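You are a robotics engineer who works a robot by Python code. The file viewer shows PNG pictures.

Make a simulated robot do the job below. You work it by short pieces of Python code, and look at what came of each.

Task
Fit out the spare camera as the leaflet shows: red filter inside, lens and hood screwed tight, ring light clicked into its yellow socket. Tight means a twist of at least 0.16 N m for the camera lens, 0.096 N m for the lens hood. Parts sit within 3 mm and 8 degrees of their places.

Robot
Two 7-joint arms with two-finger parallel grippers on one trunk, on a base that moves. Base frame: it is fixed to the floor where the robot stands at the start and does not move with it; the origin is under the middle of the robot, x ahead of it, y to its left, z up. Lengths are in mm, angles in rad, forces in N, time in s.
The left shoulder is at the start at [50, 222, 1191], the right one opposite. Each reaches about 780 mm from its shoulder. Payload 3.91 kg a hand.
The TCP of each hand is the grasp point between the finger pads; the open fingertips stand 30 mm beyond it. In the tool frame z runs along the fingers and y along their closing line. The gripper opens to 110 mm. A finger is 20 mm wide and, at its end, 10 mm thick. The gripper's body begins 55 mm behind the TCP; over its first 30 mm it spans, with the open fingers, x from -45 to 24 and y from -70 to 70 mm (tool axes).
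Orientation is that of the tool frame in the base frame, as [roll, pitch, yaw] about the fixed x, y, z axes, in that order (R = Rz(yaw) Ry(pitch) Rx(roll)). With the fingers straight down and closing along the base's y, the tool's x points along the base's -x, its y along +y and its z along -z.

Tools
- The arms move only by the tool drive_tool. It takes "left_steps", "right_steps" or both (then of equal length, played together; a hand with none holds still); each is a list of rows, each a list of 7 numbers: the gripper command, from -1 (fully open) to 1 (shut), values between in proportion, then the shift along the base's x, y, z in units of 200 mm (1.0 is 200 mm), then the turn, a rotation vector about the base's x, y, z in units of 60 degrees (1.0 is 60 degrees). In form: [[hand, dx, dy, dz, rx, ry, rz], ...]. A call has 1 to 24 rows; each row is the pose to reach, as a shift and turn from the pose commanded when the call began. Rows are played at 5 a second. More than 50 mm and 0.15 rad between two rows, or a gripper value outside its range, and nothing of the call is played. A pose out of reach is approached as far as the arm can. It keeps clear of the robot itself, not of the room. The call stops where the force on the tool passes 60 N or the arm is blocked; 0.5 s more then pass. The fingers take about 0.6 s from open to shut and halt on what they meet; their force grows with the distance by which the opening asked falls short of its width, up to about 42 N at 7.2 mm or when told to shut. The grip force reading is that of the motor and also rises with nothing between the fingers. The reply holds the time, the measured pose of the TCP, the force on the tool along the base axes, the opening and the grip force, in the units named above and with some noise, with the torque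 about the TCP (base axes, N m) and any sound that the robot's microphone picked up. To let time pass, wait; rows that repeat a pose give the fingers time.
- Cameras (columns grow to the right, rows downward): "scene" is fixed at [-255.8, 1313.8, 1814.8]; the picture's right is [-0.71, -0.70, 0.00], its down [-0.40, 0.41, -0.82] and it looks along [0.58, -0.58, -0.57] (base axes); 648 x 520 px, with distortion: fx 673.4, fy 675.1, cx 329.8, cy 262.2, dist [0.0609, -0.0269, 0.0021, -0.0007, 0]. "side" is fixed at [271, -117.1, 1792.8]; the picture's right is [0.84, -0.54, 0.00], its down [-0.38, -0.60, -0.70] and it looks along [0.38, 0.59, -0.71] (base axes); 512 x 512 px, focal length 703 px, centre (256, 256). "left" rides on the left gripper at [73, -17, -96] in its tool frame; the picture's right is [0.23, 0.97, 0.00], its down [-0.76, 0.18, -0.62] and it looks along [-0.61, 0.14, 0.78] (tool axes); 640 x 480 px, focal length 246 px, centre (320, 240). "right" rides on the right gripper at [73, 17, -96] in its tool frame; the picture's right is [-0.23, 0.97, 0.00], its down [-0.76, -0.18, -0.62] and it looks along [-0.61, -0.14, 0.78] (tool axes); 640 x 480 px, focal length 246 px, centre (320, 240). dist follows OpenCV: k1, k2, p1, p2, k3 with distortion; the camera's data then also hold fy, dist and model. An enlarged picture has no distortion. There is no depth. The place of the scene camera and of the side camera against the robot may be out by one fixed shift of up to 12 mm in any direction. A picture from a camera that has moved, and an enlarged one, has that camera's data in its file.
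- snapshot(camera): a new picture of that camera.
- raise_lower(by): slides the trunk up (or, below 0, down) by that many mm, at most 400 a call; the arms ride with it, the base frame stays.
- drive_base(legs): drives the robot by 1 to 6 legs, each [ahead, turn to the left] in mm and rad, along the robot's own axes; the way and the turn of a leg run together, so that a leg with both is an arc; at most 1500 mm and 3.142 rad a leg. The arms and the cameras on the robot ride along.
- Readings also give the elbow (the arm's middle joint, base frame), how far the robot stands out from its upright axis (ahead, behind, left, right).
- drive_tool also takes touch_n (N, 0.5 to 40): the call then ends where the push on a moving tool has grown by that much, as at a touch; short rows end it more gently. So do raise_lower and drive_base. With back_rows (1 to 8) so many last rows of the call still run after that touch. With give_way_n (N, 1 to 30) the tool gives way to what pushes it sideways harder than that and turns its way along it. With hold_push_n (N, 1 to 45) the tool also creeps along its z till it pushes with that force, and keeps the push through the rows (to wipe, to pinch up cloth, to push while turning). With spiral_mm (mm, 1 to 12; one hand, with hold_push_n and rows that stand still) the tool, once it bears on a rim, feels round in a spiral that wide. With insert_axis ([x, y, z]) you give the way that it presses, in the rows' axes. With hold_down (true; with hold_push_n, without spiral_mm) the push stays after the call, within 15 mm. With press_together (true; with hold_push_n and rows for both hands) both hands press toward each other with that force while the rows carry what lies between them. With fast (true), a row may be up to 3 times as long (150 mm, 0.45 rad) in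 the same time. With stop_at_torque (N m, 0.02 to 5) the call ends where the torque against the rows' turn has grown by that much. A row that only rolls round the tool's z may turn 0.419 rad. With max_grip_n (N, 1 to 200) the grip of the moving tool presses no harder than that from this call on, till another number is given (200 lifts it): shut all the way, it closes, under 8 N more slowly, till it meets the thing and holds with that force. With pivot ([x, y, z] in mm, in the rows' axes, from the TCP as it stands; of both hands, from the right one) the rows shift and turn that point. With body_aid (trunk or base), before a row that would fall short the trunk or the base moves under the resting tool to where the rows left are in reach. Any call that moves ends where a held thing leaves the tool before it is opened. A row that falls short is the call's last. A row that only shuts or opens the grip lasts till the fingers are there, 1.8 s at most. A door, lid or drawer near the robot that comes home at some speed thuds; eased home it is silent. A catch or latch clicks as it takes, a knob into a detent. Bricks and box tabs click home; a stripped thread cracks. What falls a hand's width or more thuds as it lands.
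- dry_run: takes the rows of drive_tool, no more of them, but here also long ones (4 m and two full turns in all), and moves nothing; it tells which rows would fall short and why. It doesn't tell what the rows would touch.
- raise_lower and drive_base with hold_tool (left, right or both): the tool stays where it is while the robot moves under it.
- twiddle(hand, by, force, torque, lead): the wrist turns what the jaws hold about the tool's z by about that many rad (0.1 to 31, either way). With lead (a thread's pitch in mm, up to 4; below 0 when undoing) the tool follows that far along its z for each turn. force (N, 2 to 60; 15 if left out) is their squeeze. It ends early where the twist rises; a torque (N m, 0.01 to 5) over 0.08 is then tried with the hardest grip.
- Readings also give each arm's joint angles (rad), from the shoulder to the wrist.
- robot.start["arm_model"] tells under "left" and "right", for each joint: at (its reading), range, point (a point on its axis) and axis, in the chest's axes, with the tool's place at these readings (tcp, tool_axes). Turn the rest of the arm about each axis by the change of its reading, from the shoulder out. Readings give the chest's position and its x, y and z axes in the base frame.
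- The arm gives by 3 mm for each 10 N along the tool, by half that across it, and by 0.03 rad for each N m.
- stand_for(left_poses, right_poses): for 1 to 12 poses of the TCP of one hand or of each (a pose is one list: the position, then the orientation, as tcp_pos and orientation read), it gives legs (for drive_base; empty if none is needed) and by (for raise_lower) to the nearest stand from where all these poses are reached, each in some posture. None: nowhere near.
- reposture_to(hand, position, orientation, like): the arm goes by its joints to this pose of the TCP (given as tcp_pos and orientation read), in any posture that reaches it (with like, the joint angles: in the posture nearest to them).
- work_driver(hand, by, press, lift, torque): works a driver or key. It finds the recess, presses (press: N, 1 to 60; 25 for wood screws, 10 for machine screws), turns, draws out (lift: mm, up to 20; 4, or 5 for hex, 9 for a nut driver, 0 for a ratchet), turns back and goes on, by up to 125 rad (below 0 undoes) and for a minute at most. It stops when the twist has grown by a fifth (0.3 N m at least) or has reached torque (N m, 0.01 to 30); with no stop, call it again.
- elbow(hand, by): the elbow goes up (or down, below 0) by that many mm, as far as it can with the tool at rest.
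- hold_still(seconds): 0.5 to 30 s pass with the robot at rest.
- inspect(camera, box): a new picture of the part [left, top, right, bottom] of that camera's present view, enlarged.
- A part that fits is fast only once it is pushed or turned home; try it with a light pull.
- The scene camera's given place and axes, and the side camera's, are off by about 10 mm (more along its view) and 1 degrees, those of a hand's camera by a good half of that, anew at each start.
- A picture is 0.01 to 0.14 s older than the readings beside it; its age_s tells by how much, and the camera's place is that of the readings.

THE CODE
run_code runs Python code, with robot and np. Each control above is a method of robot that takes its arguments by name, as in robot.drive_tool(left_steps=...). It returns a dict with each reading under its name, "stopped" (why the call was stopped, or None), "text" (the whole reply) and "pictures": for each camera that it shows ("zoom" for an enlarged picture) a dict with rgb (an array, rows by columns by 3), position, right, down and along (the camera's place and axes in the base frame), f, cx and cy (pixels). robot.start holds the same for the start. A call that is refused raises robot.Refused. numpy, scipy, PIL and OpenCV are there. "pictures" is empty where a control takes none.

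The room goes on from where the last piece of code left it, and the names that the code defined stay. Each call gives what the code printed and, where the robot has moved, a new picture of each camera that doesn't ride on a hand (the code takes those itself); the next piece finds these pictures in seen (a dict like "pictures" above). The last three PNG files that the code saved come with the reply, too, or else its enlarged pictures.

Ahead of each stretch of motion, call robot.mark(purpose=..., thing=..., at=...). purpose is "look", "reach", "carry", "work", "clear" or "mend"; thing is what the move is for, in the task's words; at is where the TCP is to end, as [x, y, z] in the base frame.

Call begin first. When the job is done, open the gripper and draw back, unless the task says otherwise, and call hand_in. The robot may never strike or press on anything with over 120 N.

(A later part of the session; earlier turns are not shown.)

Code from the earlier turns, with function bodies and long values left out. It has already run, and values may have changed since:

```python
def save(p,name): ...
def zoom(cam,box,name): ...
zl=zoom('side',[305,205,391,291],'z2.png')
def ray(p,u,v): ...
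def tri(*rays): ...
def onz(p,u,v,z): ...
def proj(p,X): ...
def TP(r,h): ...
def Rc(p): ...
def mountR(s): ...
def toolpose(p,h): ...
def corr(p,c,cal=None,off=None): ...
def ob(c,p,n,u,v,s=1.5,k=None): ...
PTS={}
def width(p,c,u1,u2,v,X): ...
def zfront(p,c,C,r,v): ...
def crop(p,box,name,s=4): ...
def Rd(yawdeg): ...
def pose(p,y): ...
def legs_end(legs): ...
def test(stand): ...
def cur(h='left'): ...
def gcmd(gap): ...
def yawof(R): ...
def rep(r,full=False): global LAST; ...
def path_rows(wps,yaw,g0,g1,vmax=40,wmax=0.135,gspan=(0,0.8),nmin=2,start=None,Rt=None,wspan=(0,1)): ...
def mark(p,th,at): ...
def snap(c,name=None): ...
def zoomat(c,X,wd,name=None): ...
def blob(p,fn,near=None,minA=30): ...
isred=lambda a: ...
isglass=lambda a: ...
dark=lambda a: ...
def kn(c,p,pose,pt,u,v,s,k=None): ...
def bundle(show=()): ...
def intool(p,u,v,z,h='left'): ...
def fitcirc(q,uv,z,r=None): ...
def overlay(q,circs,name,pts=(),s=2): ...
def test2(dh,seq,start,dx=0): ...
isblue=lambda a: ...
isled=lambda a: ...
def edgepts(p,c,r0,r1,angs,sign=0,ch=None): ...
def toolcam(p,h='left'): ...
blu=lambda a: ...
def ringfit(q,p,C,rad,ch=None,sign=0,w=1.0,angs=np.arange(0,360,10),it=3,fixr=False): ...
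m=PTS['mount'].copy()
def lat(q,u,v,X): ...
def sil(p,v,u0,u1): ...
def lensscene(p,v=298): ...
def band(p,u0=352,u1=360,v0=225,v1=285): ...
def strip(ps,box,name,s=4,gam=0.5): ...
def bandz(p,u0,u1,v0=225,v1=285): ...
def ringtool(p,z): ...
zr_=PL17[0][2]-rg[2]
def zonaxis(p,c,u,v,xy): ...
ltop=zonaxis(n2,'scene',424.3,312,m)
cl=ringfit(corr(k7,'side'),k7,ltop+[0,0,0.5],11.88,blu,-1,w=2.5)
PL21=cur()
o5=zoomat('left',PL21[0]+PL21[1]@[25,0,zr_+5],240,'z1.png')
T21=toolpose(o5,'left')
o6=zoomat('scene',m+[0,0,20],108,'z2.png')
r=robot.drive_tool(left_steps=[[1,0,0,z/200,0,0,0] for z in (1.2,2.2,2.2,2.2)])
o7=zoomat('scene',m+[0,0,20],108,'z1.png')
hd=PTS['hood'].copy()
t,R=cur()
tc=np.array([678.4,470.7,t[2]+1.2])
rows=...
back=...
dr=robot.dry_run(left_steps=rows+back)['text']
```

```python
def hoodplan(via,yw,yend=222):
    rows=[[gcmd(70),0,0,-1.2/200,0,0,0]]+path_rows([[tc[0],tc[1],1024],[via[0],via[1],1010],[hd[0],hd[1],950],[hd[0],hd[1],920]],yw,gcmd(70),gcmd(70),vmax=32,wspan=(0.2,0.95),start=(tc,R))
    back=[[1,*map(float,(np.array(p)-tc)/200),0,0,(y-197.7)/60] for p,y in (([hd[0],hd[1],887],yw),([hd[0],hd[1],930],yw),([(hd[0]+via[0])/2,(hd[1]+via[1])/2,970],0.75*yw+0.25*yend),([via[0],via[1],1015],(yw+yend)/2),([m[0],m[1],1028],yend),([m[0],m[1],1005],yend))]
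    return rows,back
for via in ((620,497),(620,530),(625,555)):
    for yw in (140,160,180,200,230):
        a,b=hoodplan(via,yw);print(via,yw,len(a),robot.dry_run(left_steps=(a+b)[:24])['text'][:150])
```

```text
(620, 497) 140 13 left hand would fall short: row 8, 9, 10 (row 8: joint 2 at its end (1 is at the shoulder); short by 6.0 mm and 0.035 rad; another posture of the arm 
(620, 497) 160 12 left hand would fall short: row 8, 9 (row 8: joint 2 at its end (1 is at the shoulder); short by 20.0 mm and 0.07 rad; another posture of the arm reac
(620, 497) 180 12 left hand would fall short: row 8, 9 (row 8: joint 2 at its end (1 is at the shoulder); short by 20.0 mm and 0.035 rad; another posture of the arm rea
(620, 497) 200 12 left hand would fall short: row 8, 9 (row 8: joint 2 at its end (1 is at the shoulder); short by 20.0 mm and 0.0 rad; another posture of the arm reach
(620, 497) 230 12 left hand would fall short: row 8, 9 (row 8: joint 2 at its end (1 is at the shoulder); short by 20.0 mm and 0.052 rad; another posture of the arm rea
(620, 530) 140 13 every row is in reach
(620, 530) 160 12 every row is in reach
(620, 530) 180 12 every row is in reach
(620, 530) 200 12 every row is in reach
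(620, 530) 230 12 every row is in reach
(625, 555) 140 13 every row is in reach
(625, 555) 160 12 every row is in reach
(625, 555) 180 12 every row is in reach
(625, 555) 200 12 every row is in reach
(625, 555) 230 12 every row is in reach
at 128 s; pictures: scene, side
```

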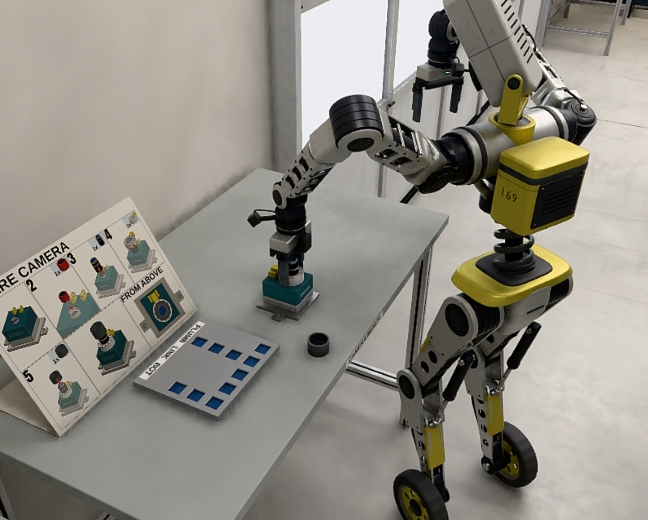

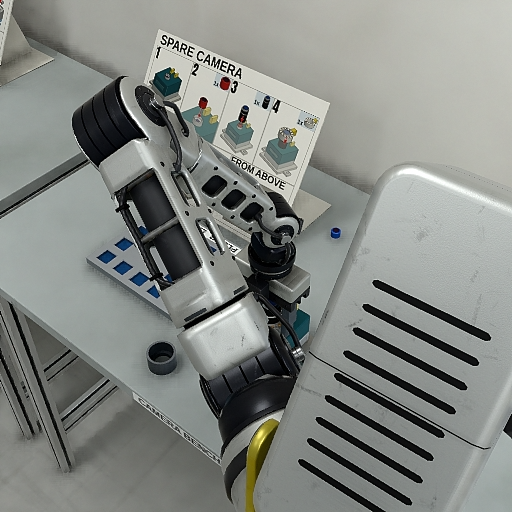

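```python
rows=[[gcmd(70),0,0,-1.2/200,0,0,0]]+path_rows([[tc[0],tc[1],1030],[624,545,1018],[hd[0],hd[1],950],[hd[0],hd[1],920]],200,gcmd(70),gcmd(70),vmax=28,wspan=(0.2,0.95),start=(tc,R))
dr=robot.dry_run(left_steps=rows+hoodplan((624,545),200)[1])['text'];print(len(rows),dr)
assert dr.startswith('every')
mark('reach','lens hood',[hd[0],hd[1],887])
r=robot.drive_tool(left_steps=rows);rep(r);print(r['chest position'],r['left_joint angles'])
PL22=cur();p1=zoomat('left',hd,170,'z1.png');T22=toolpose(p1,'left')
p2=zoomat('scene',hd,108,'z2.png');p3=zoomat('scene',m+[0,0,20],108,'z3.png')
Ch=ringfit(toolcam(p1),p1,[0,0,PL22[0][2]-hd[2]],20.4,None,1,w=3.2);print(T22[0],Ch,T22[1]@Ch[0],hd)
```

```text
14 every row is in reach
t 131.8 tcp [515.7 542.2 918.2] yaw 200.2 z [-0.0038, 0.0046, -1.0] F [-0.5, -0.3, 0.3] T [0.02, -0.01, -0.01] gap 70.1 gf 0.1 stop None {"left joints allow a turn about the tool's z of": [2.967, -5.236], 'stops so far': 1}
[396.2, 33.0, 1189.9] [0.37, 2.403, -1.848, 2.14, -0.731, 0.271, -0.483]
[515.14 541.85 918.19] (array([ 1.73, -0.78, 39.4 ]), np.float64(20.12), 0.069) [  1.26   1.49 -39.4 ] [516.67 542.83 878.8 ]
at 132 s; pictures: scene, side, z1.png, z2.png, z3.png
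```

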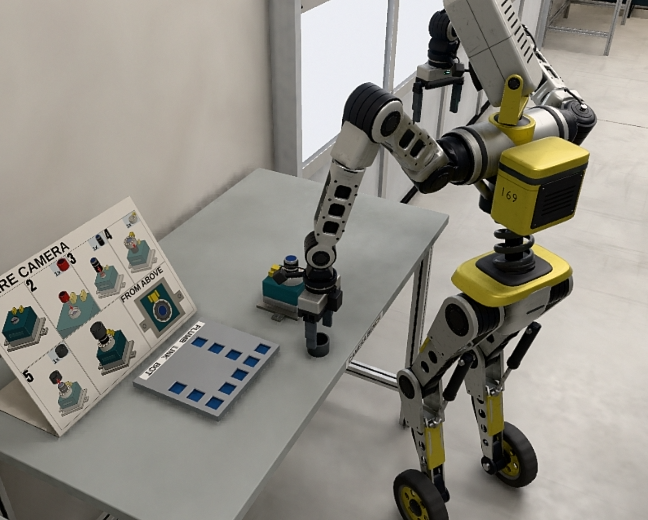

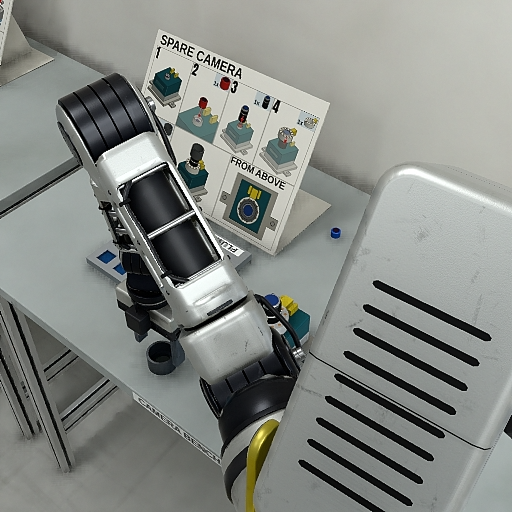

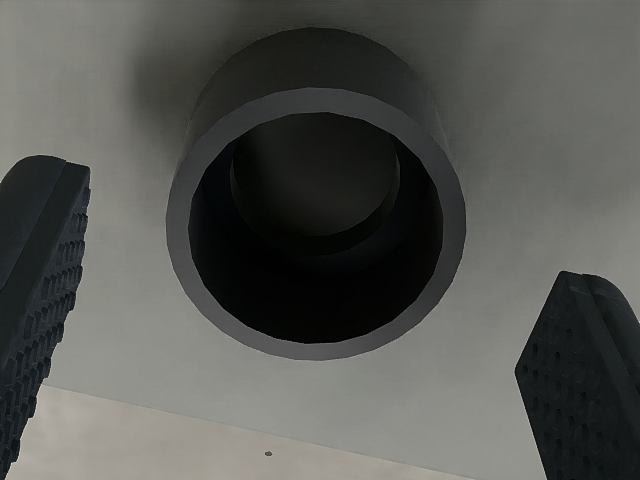

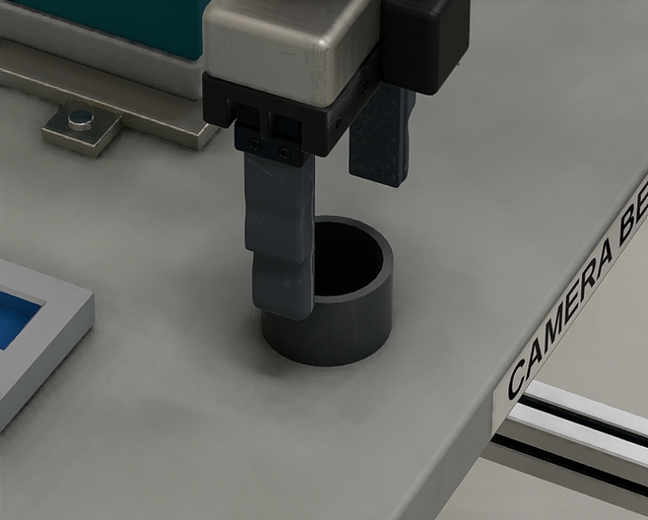

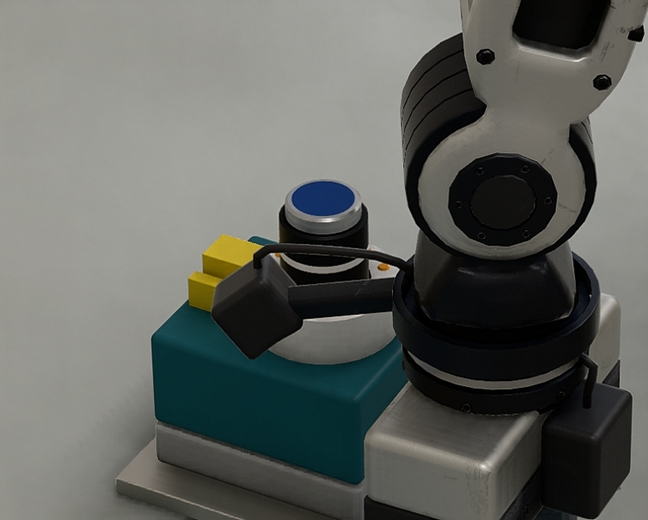

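```python
rows=[[gcmd(g),0.3/200,0.4/200,-z/200,0,0,0] for g,z in ((70,8),(68,20),(64,30),(60,34))]
r=robot.drive_tool(left_steps=rows);rep(r)
PL23=cur();p4=zoomat('left',hd,200,'z1.png');T23=toolpose(p4,'left');zh_=PL23[0][2]-hd[2]
Ch=ringfit(toolcam(p4),p4,[0,0,zh_],20.15,None,1,w=3);print(T23[0],Ch,T23[1]@Ch[0])
```

```text
t 133.0 tcp [517.3 544.  885. ] yaw 200.2 z [-0.0031, 0.0027, -1.0] F [0.2, 0.1, 1.0] T [0.01, -0.05, -0.01] gap 59.7 gf 0.0 stop None {"left joints allow a turn about the tool's z of": [2.967, -5.236], 'stops so far': 1}
[517.76 544.18 884.35] (array([0.33, 0.61, 5.88]), np.float64(20.08), 0.044) [ 0.5  -0.43 -5.88]
at 133 s; pictures: scene, side, z1.png
```

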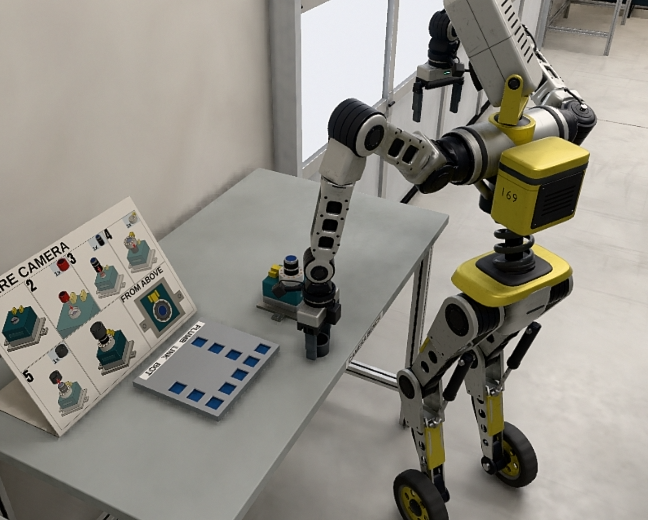

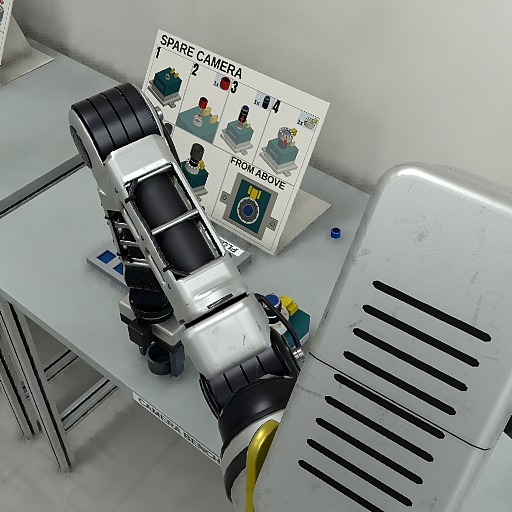

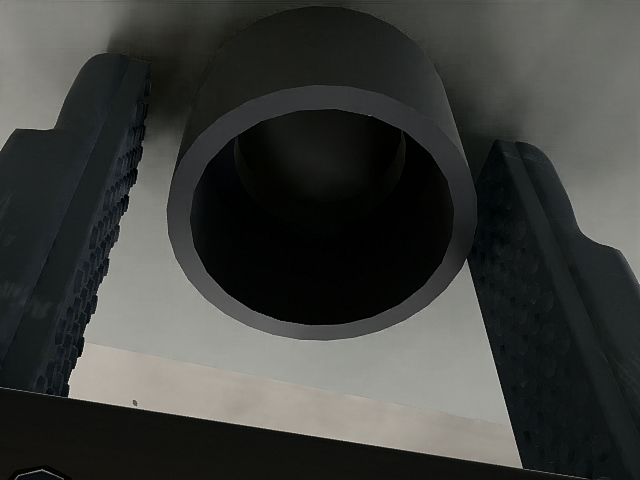

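```python
r=robot.drive_tool(left_steps=[[1,0,0,0,0,0,0]],max_grip_n=25);rep(r)
assert 43<r['left_finger_gap']<50
tc=np.array([517.2,543.6,885.0])
rows=path_rows([[tc[0],tc[1],935],[622,546,1024],[m[0]-0.2,m[1]-0.2,1033],[m[0]-0.2,m[1]-0.2,1019]],222,1,1,vmax=28,start=(tc,PL23[1]),wspan=(0.1,0.9))
dr=robot.dry_run(left_steps=rows)['text'];print(len(rows),dr)
assert dr.startswith('every')
mark('carry','lens hood',[m[0],m[1],1007])
r=robot.drive_tool(left_steps=rows);rep(r);print(r['chest position'],r['left_joint angles'])
PL24=cur();q1=zoomat('left',[m[0],m[1],985],240,'z1.png');T24=toolpose(q1,'left')
q2=zoomat('scene',m+[0,0,40],108,'z2.png');q3=zoomat('side',m+[0,0,55],86,'z3.png')
Ch=ringfit(toolcam(q1),q1,[0,0,zh_],20.1,None,1,w=2);print(T24[0],Ch)
```

```text
t 133.8 tcp [517.3 544.1 885.1] yaw 200.2 z [-0.0031, 0.0027, -1.0] F [-0.4, -0.4, 0.3] T [0.01, 0.01, 0.01] gap 47.1 gf 25.8 stop None {'left_mean force': [0.05, -0.01, -0.29], 'right_mean force': [-0.21, 0.0, 0.01], "left joints allow a turn about the tool's z of": [2.967, -5.236], 'stops so far': 1}
12 every row is in reach
t 137.0 tcp [ 679.7  471.1 1020.6] yaw 222.0 z [0.0018, -0.0005, -1.0] F [0.1, -0.8, -0.2] T [-0.02, -0.01, 0.03] gap 47.1 gf 25.5 stop None {"left joints allow a turn about the tool's z of": [3.84, -2.443], 'stops so far': 1}
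[396.0, 32.3, 1192.1] [0.497, 2.438, -1.094, 2.21, -1.077, 0.887, 0.756]
[ 679.49  471.54 1020.5 ] (array([ 0.27, -0.08,  5.88]), np.float64(20.0), 0.031)
at 137 s; pictures: scene, side, z1.png, z2.png, z3.png
```

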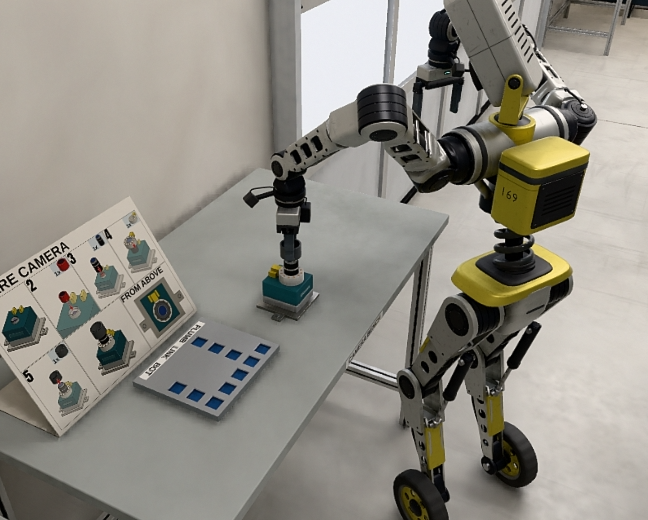

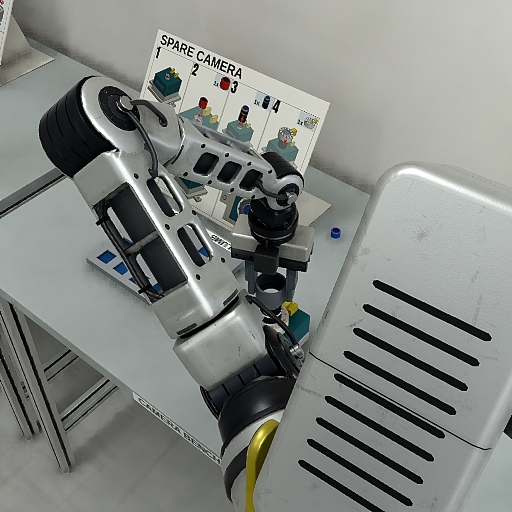

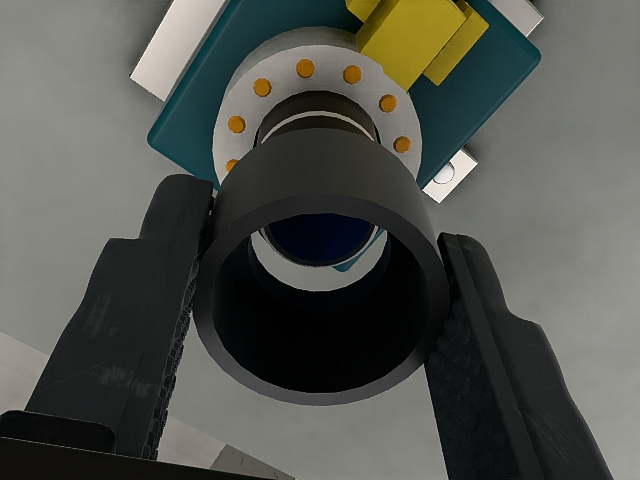

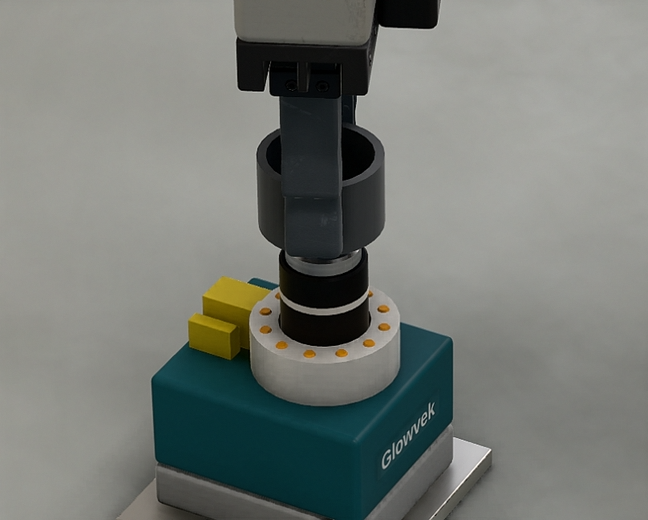

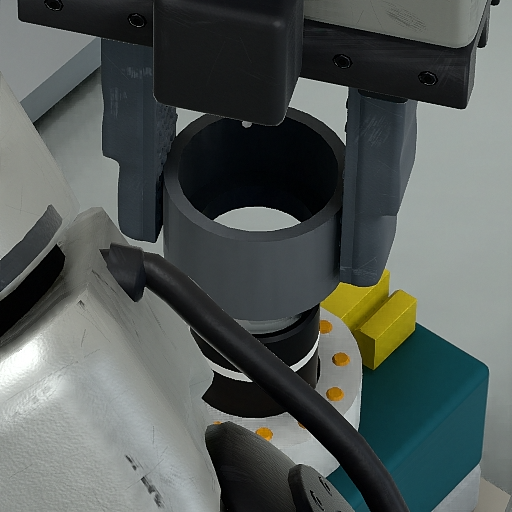

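```python
q4=zoomat('left',[m[0],m[1],978],120,'z1.png');zt=PL24[0][2]-ltop[2]
Cl=ringfit(toolcam(q4),q4,[0,0,zt],11.88,blu,-1,w=1.2,angs=np.arange(85,250,5));print(Cl)
Cb=ringfit(toolcam(q4),q4,[0,0,zh_+29.5],15.5,None,-1,w=1.2,angs=np.arange(110,230,5));print('bore',Cb)
off=T24[1]@(Cl[0]-np.array([Ch[0][0],Ch[0][1],35.4]));print(off,np.array([0.67,0.74])@off[:2])
qs=corr(q2,'scene');s=sil(q2,200,258,385);s2=sil(q2,265,279,368);print(s,s2,lat(qs,np.mean(s),200,m)[1]-lat(qs,np.mean(s2),265,m)[1])
cs=ringfit(corr(q3,'side'),q3,[*PL24[0][:2],PL24[0][2]-zh_],20.1,None,1,w=2.);print(cs,cl[0]-cs[0])
```

```text
(array([-0.3 ,  0.24, 44.86]), np.float64(11.83), 0.019)
bore (array([ 0.41, -0.05, 35.38]), np.float64(14.99), 0.032)
[-0.18 -0.64 -9.46] -0.598116786071388
(np.float64(257.7248299495501), np.float64(384.73540130785716)) (np.float64(279.1312297678336), np.float64(367.96219664223594)) 0.37729776787691227
(array([ 679.1 ,  470.98, 1014.67]), np.float64(20.25), 0.129) [ -0.13  -0.64 -38.48]
at 137 s; pictures: z1.png
```

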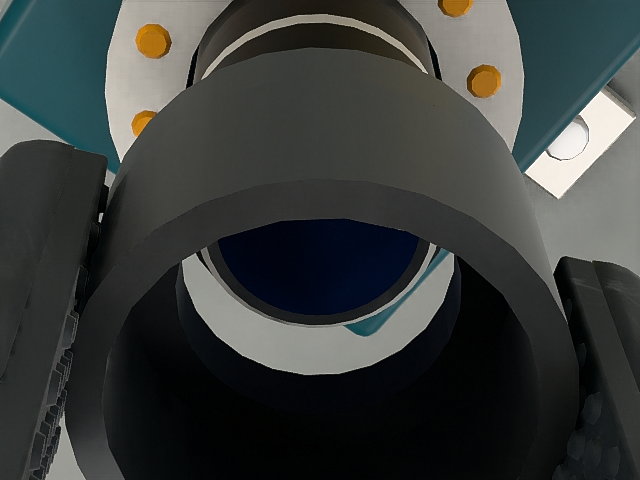

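```python
rows=[[1,0.1/200,-0.1/200,-z/200,0,0,0] for z in (3,6,8,9.5,11,12.5,13.5,14.5,15.5,16.5,17.5)]
r=robot.drive_tool(left_steps=rows,touch_n=5);rep(r)
PL25=cur();q5=zoomat('left',[m[0],m[1],985],240,'z1.png');T25=toolpose(q5,'left')
q6=zoomat('scene',m+[0,0,40],108,'z2.png');q7=zoomat('side',m+[0,0,55],86,'z3.png')
def hoodscene(p):
    qs=corr(p,'scene');s=sil(p,222,259,386);print('sil',np.round(s,1),'lateral',round(lat(qs,np.mean(s),222,m)[1]-lat(qs,np.mean(s2),265,m)[1],2))
hoodscene(q6);print(T25[0],ringfit(toolcam(q5),q5,[0,0,zh_],20.1,None,1,w=2))
print(ringfit(toolcam(q5),q5,[0,0,PL25[0][2]-ltop[2]],11.88,blu,-1,w=1.2,angs=np.arange(115,220,5),fixr=True))
```

```text
t 139.2 tcp [ 680.7  470.6 1008.7] yaw 221.9 z [0.0019, 0.0009, -1.0] F [0.6, 1.3, 0.4] T [0.02, 0.02, 0.03] gap 46.5 gf 24.3 stop stopped in row 9 (left hand): the force on the tool changed by as much as was asked; the commanded pose now lies on the row's line, as far along as the tool got {"left joints allow a turn about the tool's z of": [3.84, -2.443], 'stops so far': 1, 'stopped in row 9 (left hand)': "the force on the tool changed by as much as was asked; the commanded pose now lies on the row's line, as far along as the tool got"}
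sil [259.5 386.1] lateral -0.04
[ 678.87  470.31 1007.27] (array([ 0.86, -0.09,  5.88]), np.float64(19.98), 0.042)
(array([ 0.46,  0.05, 32.3 ]), np.float64(11.88), 0.097)
at 139 s; pictures: scene, side, z1.png, z2.png, z3.png
```

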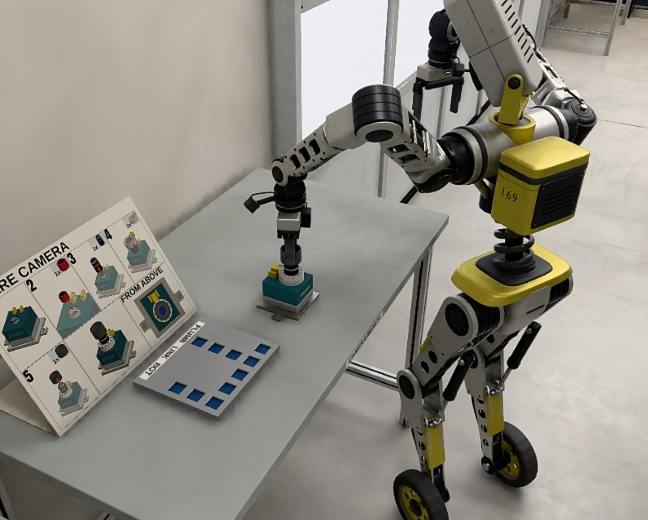

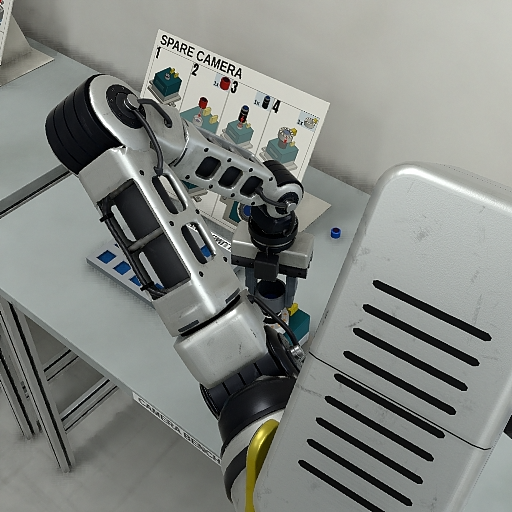

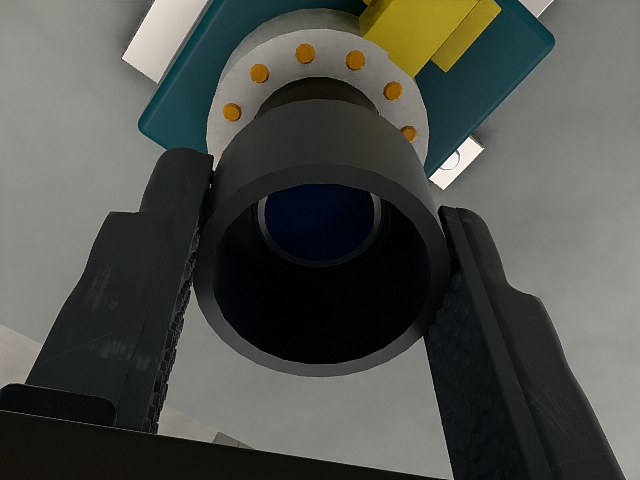

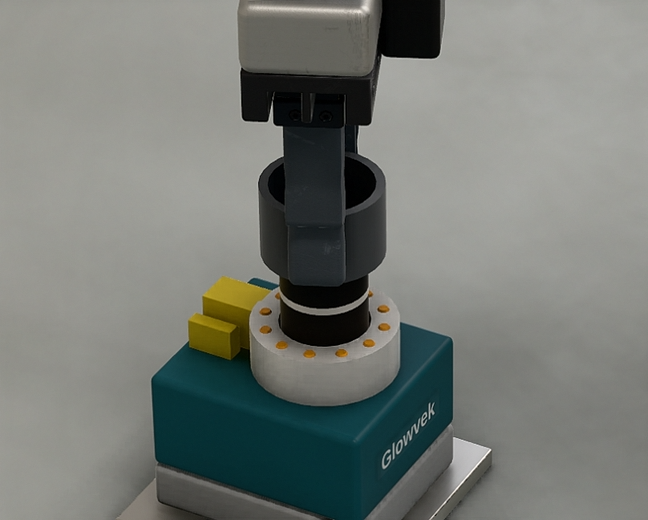

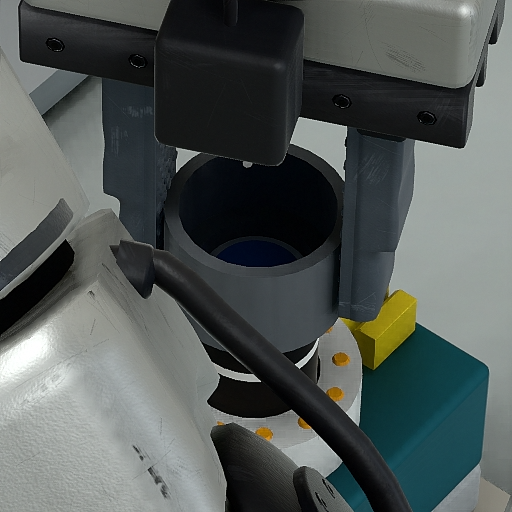

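```python
def hoodz(p,c,z0):
    q=corr(p,c);C=ringfit(q,p,[m[0],m[1],z0],20.1,None,1,w=1.8);X=zonaxis(p,c,*proj(q,C[0]),m);return X,C[1:]
print(hoodz(q7,'side',1002),hoodz(q6,'scene',1002))
mark('work','lens hood',[m[0],m[1],1005])
r=robot.twiddle(hand='left',by=13,force=10,torque=0.14,lead=0.75);rep(r,True)
q8=zoomat('left',[m[0],m[1],985],240,'z1.png');T26=toolpose(q8,'left')
q9=zoomat('scene',m+[0,0,40],108,'z2.png');q10=zoomat('side',m+[0,0,55],86,'z3.png')
print(hoodz(q10,'side',1000.5),hoodz(q9,'scene',1000.5))
```

```text
(array([ 679.1 ,  470.51, 1001.55]), (np.float64(20.27), 0.067)) (array([ 679.1 ,  470.5 , 1001.66]), (np.float64(20.3), 0.137))
t: 172.6
left_tcp_pos: [680.3, 470.4, 1006.8]
left_orientation: [3.137, 0.005, 0.294]
left_wrist_force: [-0.3, -0.6, 0.2]
left_mean force: [-0.36, -0.25, 0.17]
left_wrist_torque: [0.04, -0.01, 0.01]
left_finger_gap: 71.1
left_grasp_force: 0.0
left_joint angles: [0.347, 2.452, -1.091, 2.208, -1.005, 0.752, 0.264]
left_elbow: [474.7, 451.1, 1399.7]
robot x, y, heading: [396.0, 31.9, -0.227]
chest position: [396.0, 32.2, 1192.1]
stops so far: 1
fingers rolled: 13.003
strokes: 6
(array([679.09, 470.51, 999.94]), (np.float64(20.25), 0.054)) (array([ 679.17,  470.57, 1000.1 ]), (np.float64(20.34), 0.112))
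at 173 s; pictures: scene, side, z1.png, z2.png, z3.png
```

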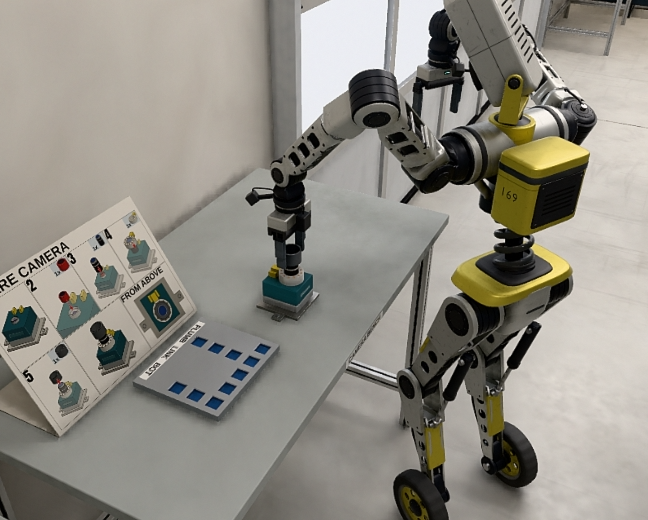

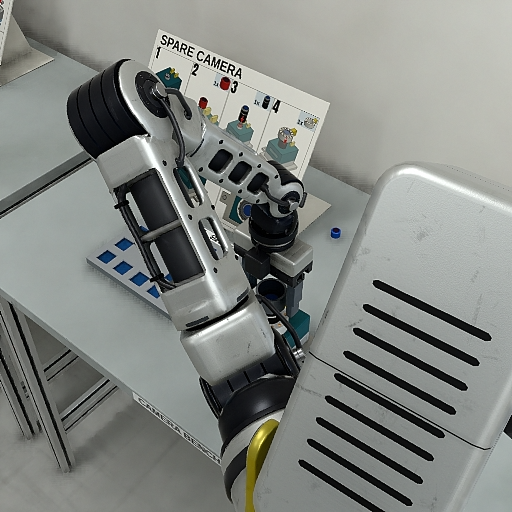

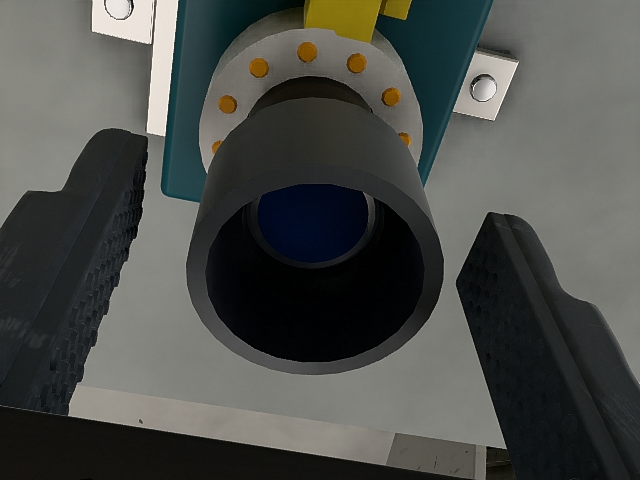

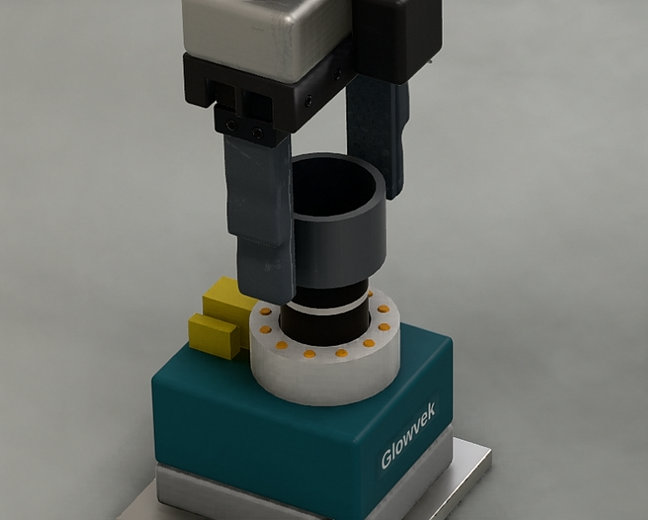

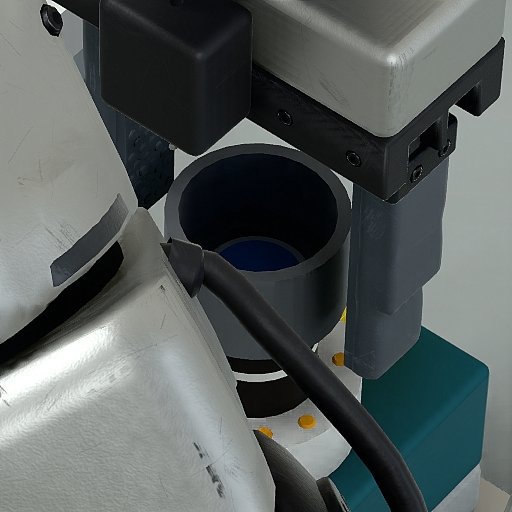

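```python
r=robot.twiddle(hand='left',by=20,force=10,torque=0.14,lead=0.75);rep(r,True)
q11=zoomat('left',[m[0],m[1],985],240,'z1.png')
q12=zoomat('scene',m+[0,0,40],108,'z2.png');q13=zoomat('side',m+[0,0,55],86,'z3.png')
print(hoodz(q13,'side',999),hoodz(q12,'scene',999))
```

```text
t: 191.9
left_tcp_pos: [681.2, 470.2, 1005.4]
left_orientation: [3.136, -0.006, -1.2]
left_wrist_force: [-0.7, 0.8, -0.4]
left_mean force: [0.19, -0.17, -0.24]
left_wrist_torque: [-0.01, 0.03, -0.02]
left_finger_gap: 71.3
left_grasp_force: 0.2
left_joint angles: [0.614, 2.354, -1.155, 2.21, -1.201, 0.953, -1.094]
left_elbow: [444.0, 477.2, 1357.9]
robot x, y, heading: [396.0, 31.9, -0.227]
chest position: [396.0, 32.2, 1192.1]
stops so far: 1
fingers rolled: 5.672
strokes: 4
stopped: the twist at the wrist rose to the torque asked for
(array([679.04, 470.55, 999.22]), (np.float64(20.33), 0.079)) (array([679.11, 470.51, 999.33]), (np.float64(20.26), 0.096))
at 192 s; pictures: scene, side, z1.png, z2.png, z3.png
```

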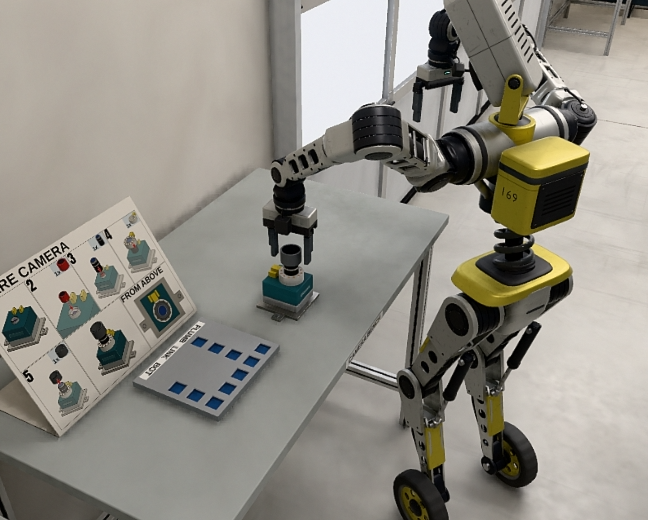

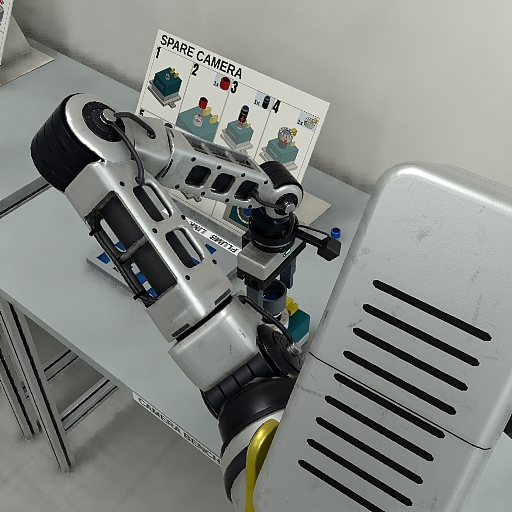

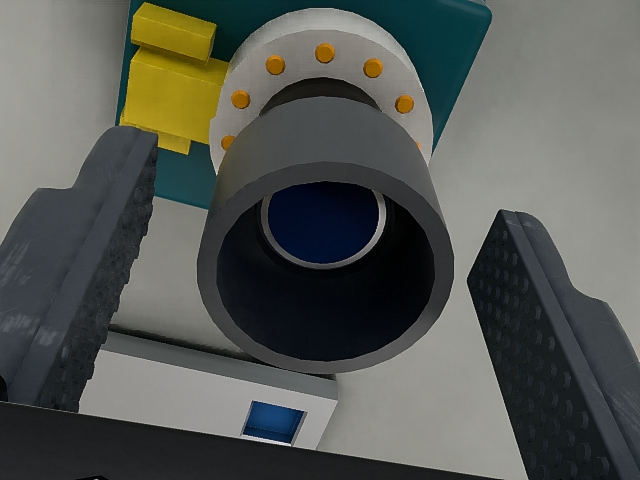

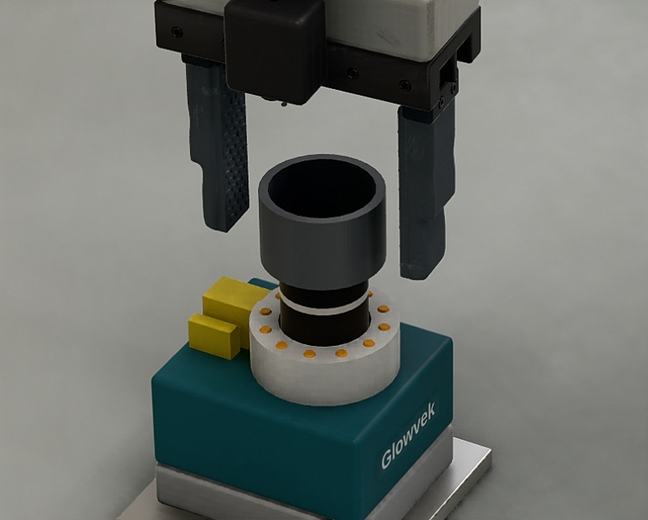

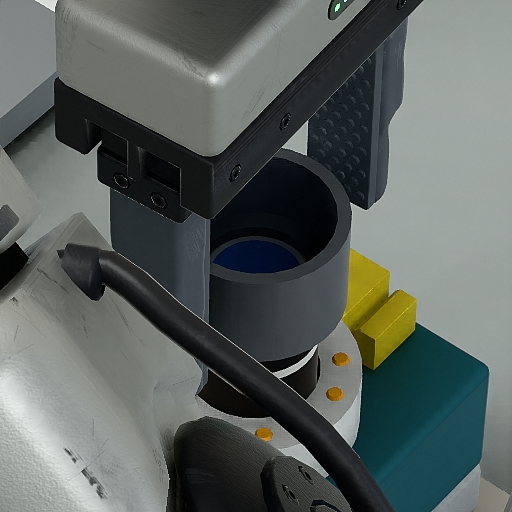

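```python
t,R=cur();E=t+[10,0,115]
rows=path_rows([t+[0,0,60],E],None,gcmd(71),-1,start=(t,R),vmax=30)
dr=robot.dry_run(left_steps=rows)['text'];print(len(rows),dr)
assert dr.startswith('every')
mark('clear','lens hood',E)
r=robot.drive_tool(left_steps=rows);rep(r,True)
u1=zoomat('left',[m[0],m[1],950],200,'z1.png');u2=zoomat('scene',m+[0,0,40],108,'z2.png');u3=zoomat('side',[943,632,860],86,'z3.png')
print(hoodz(u2,'scene',999),bandz(u2,316,320,300,325),'ring bottom',zfront(u2,'scene',m,28.8,406))
print('blue',[onz(corr(u3,'side'),*b[0],858) for b in blob(u3,isblue,minA=1500)],[onz(corr(zl,'side'),*b[0],858) for b in blob(zl,isblue,minA=1500)])
```

```text
6 every row is in reach
t: 193.5
left_tcp_pos: [691.6, 468.7, 1120.5]
left_orientation: [3.135, -0.007, -1.199]
left_wrist_force: [-1.4, -0.1, -0.7]
left_wrist_torque: [0.01, -0.01, 0.0]
left_finger_gap: 110.0
left_grasp_force: 0.2
left_joint angles: [0.869, 2.361, -0.866, 2.096, -1.068, 1.471, -1.087]
left_elbow: [404.6, 483.2, 1330.2]
left joints allow a turn about the tool's z of: [2.094, -4.189]
robot x, y, heading: [396.0, 31.9, -0.227]
chest position: [395.9, 32.1, 1192.0]
stops so far: 1
(array([679.11, 470.51, 999.33]), (np.float64(20.22), 0.065)) 954.5287931521174 ring bottom 919.2614123508018
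blue [array([940.63, 630.87, 858.  ])] [array([947.12, 590.6 , 858.  ]), array([940.57, 630.85, 858.  ])]
at 194 s; pictures: scene, side, z1.png, z2.png, z3.png
```

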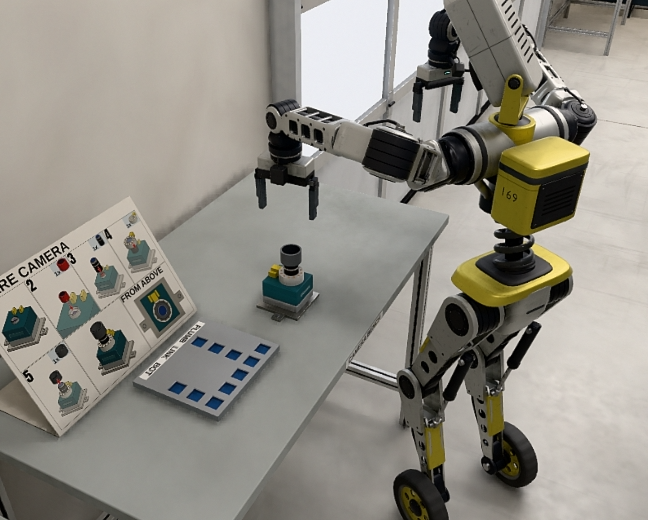

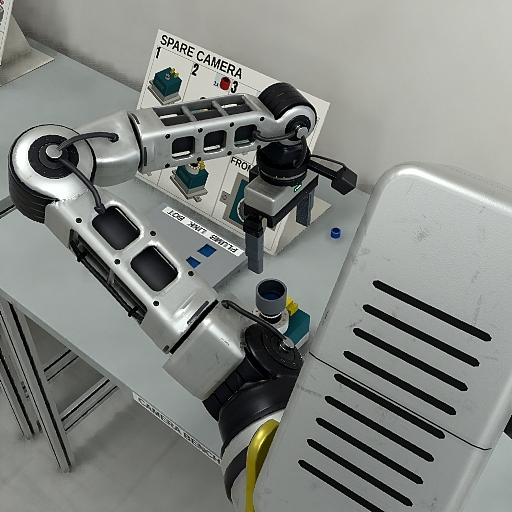

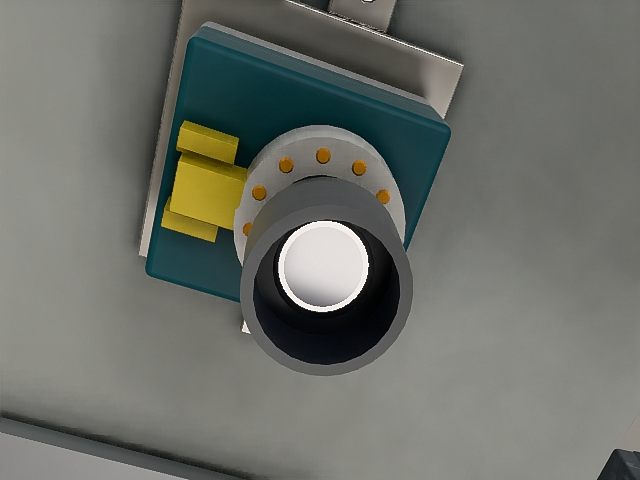

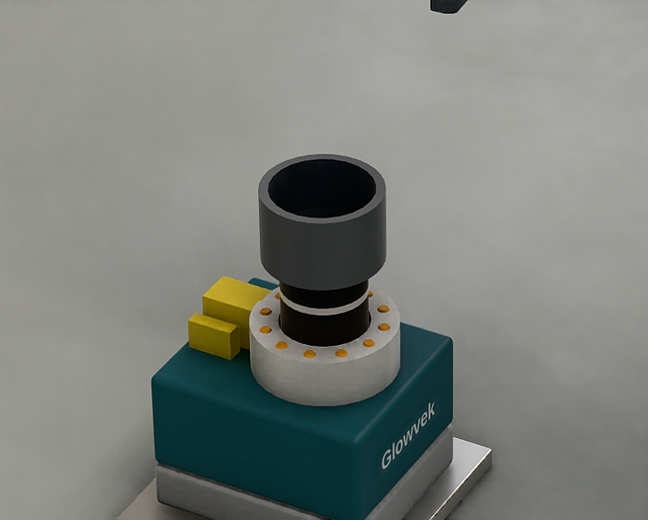

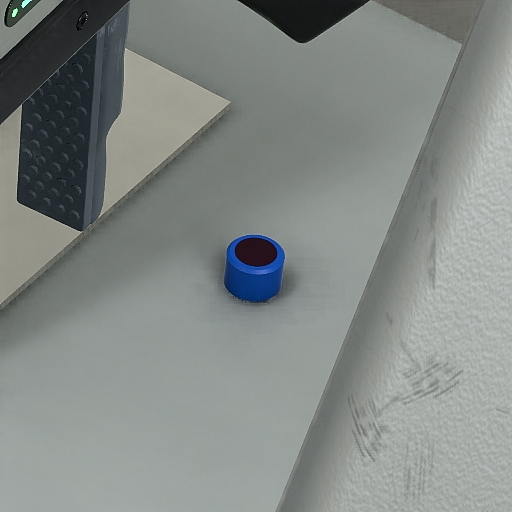

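Request:
hand_in()

```text
Handed in.
```

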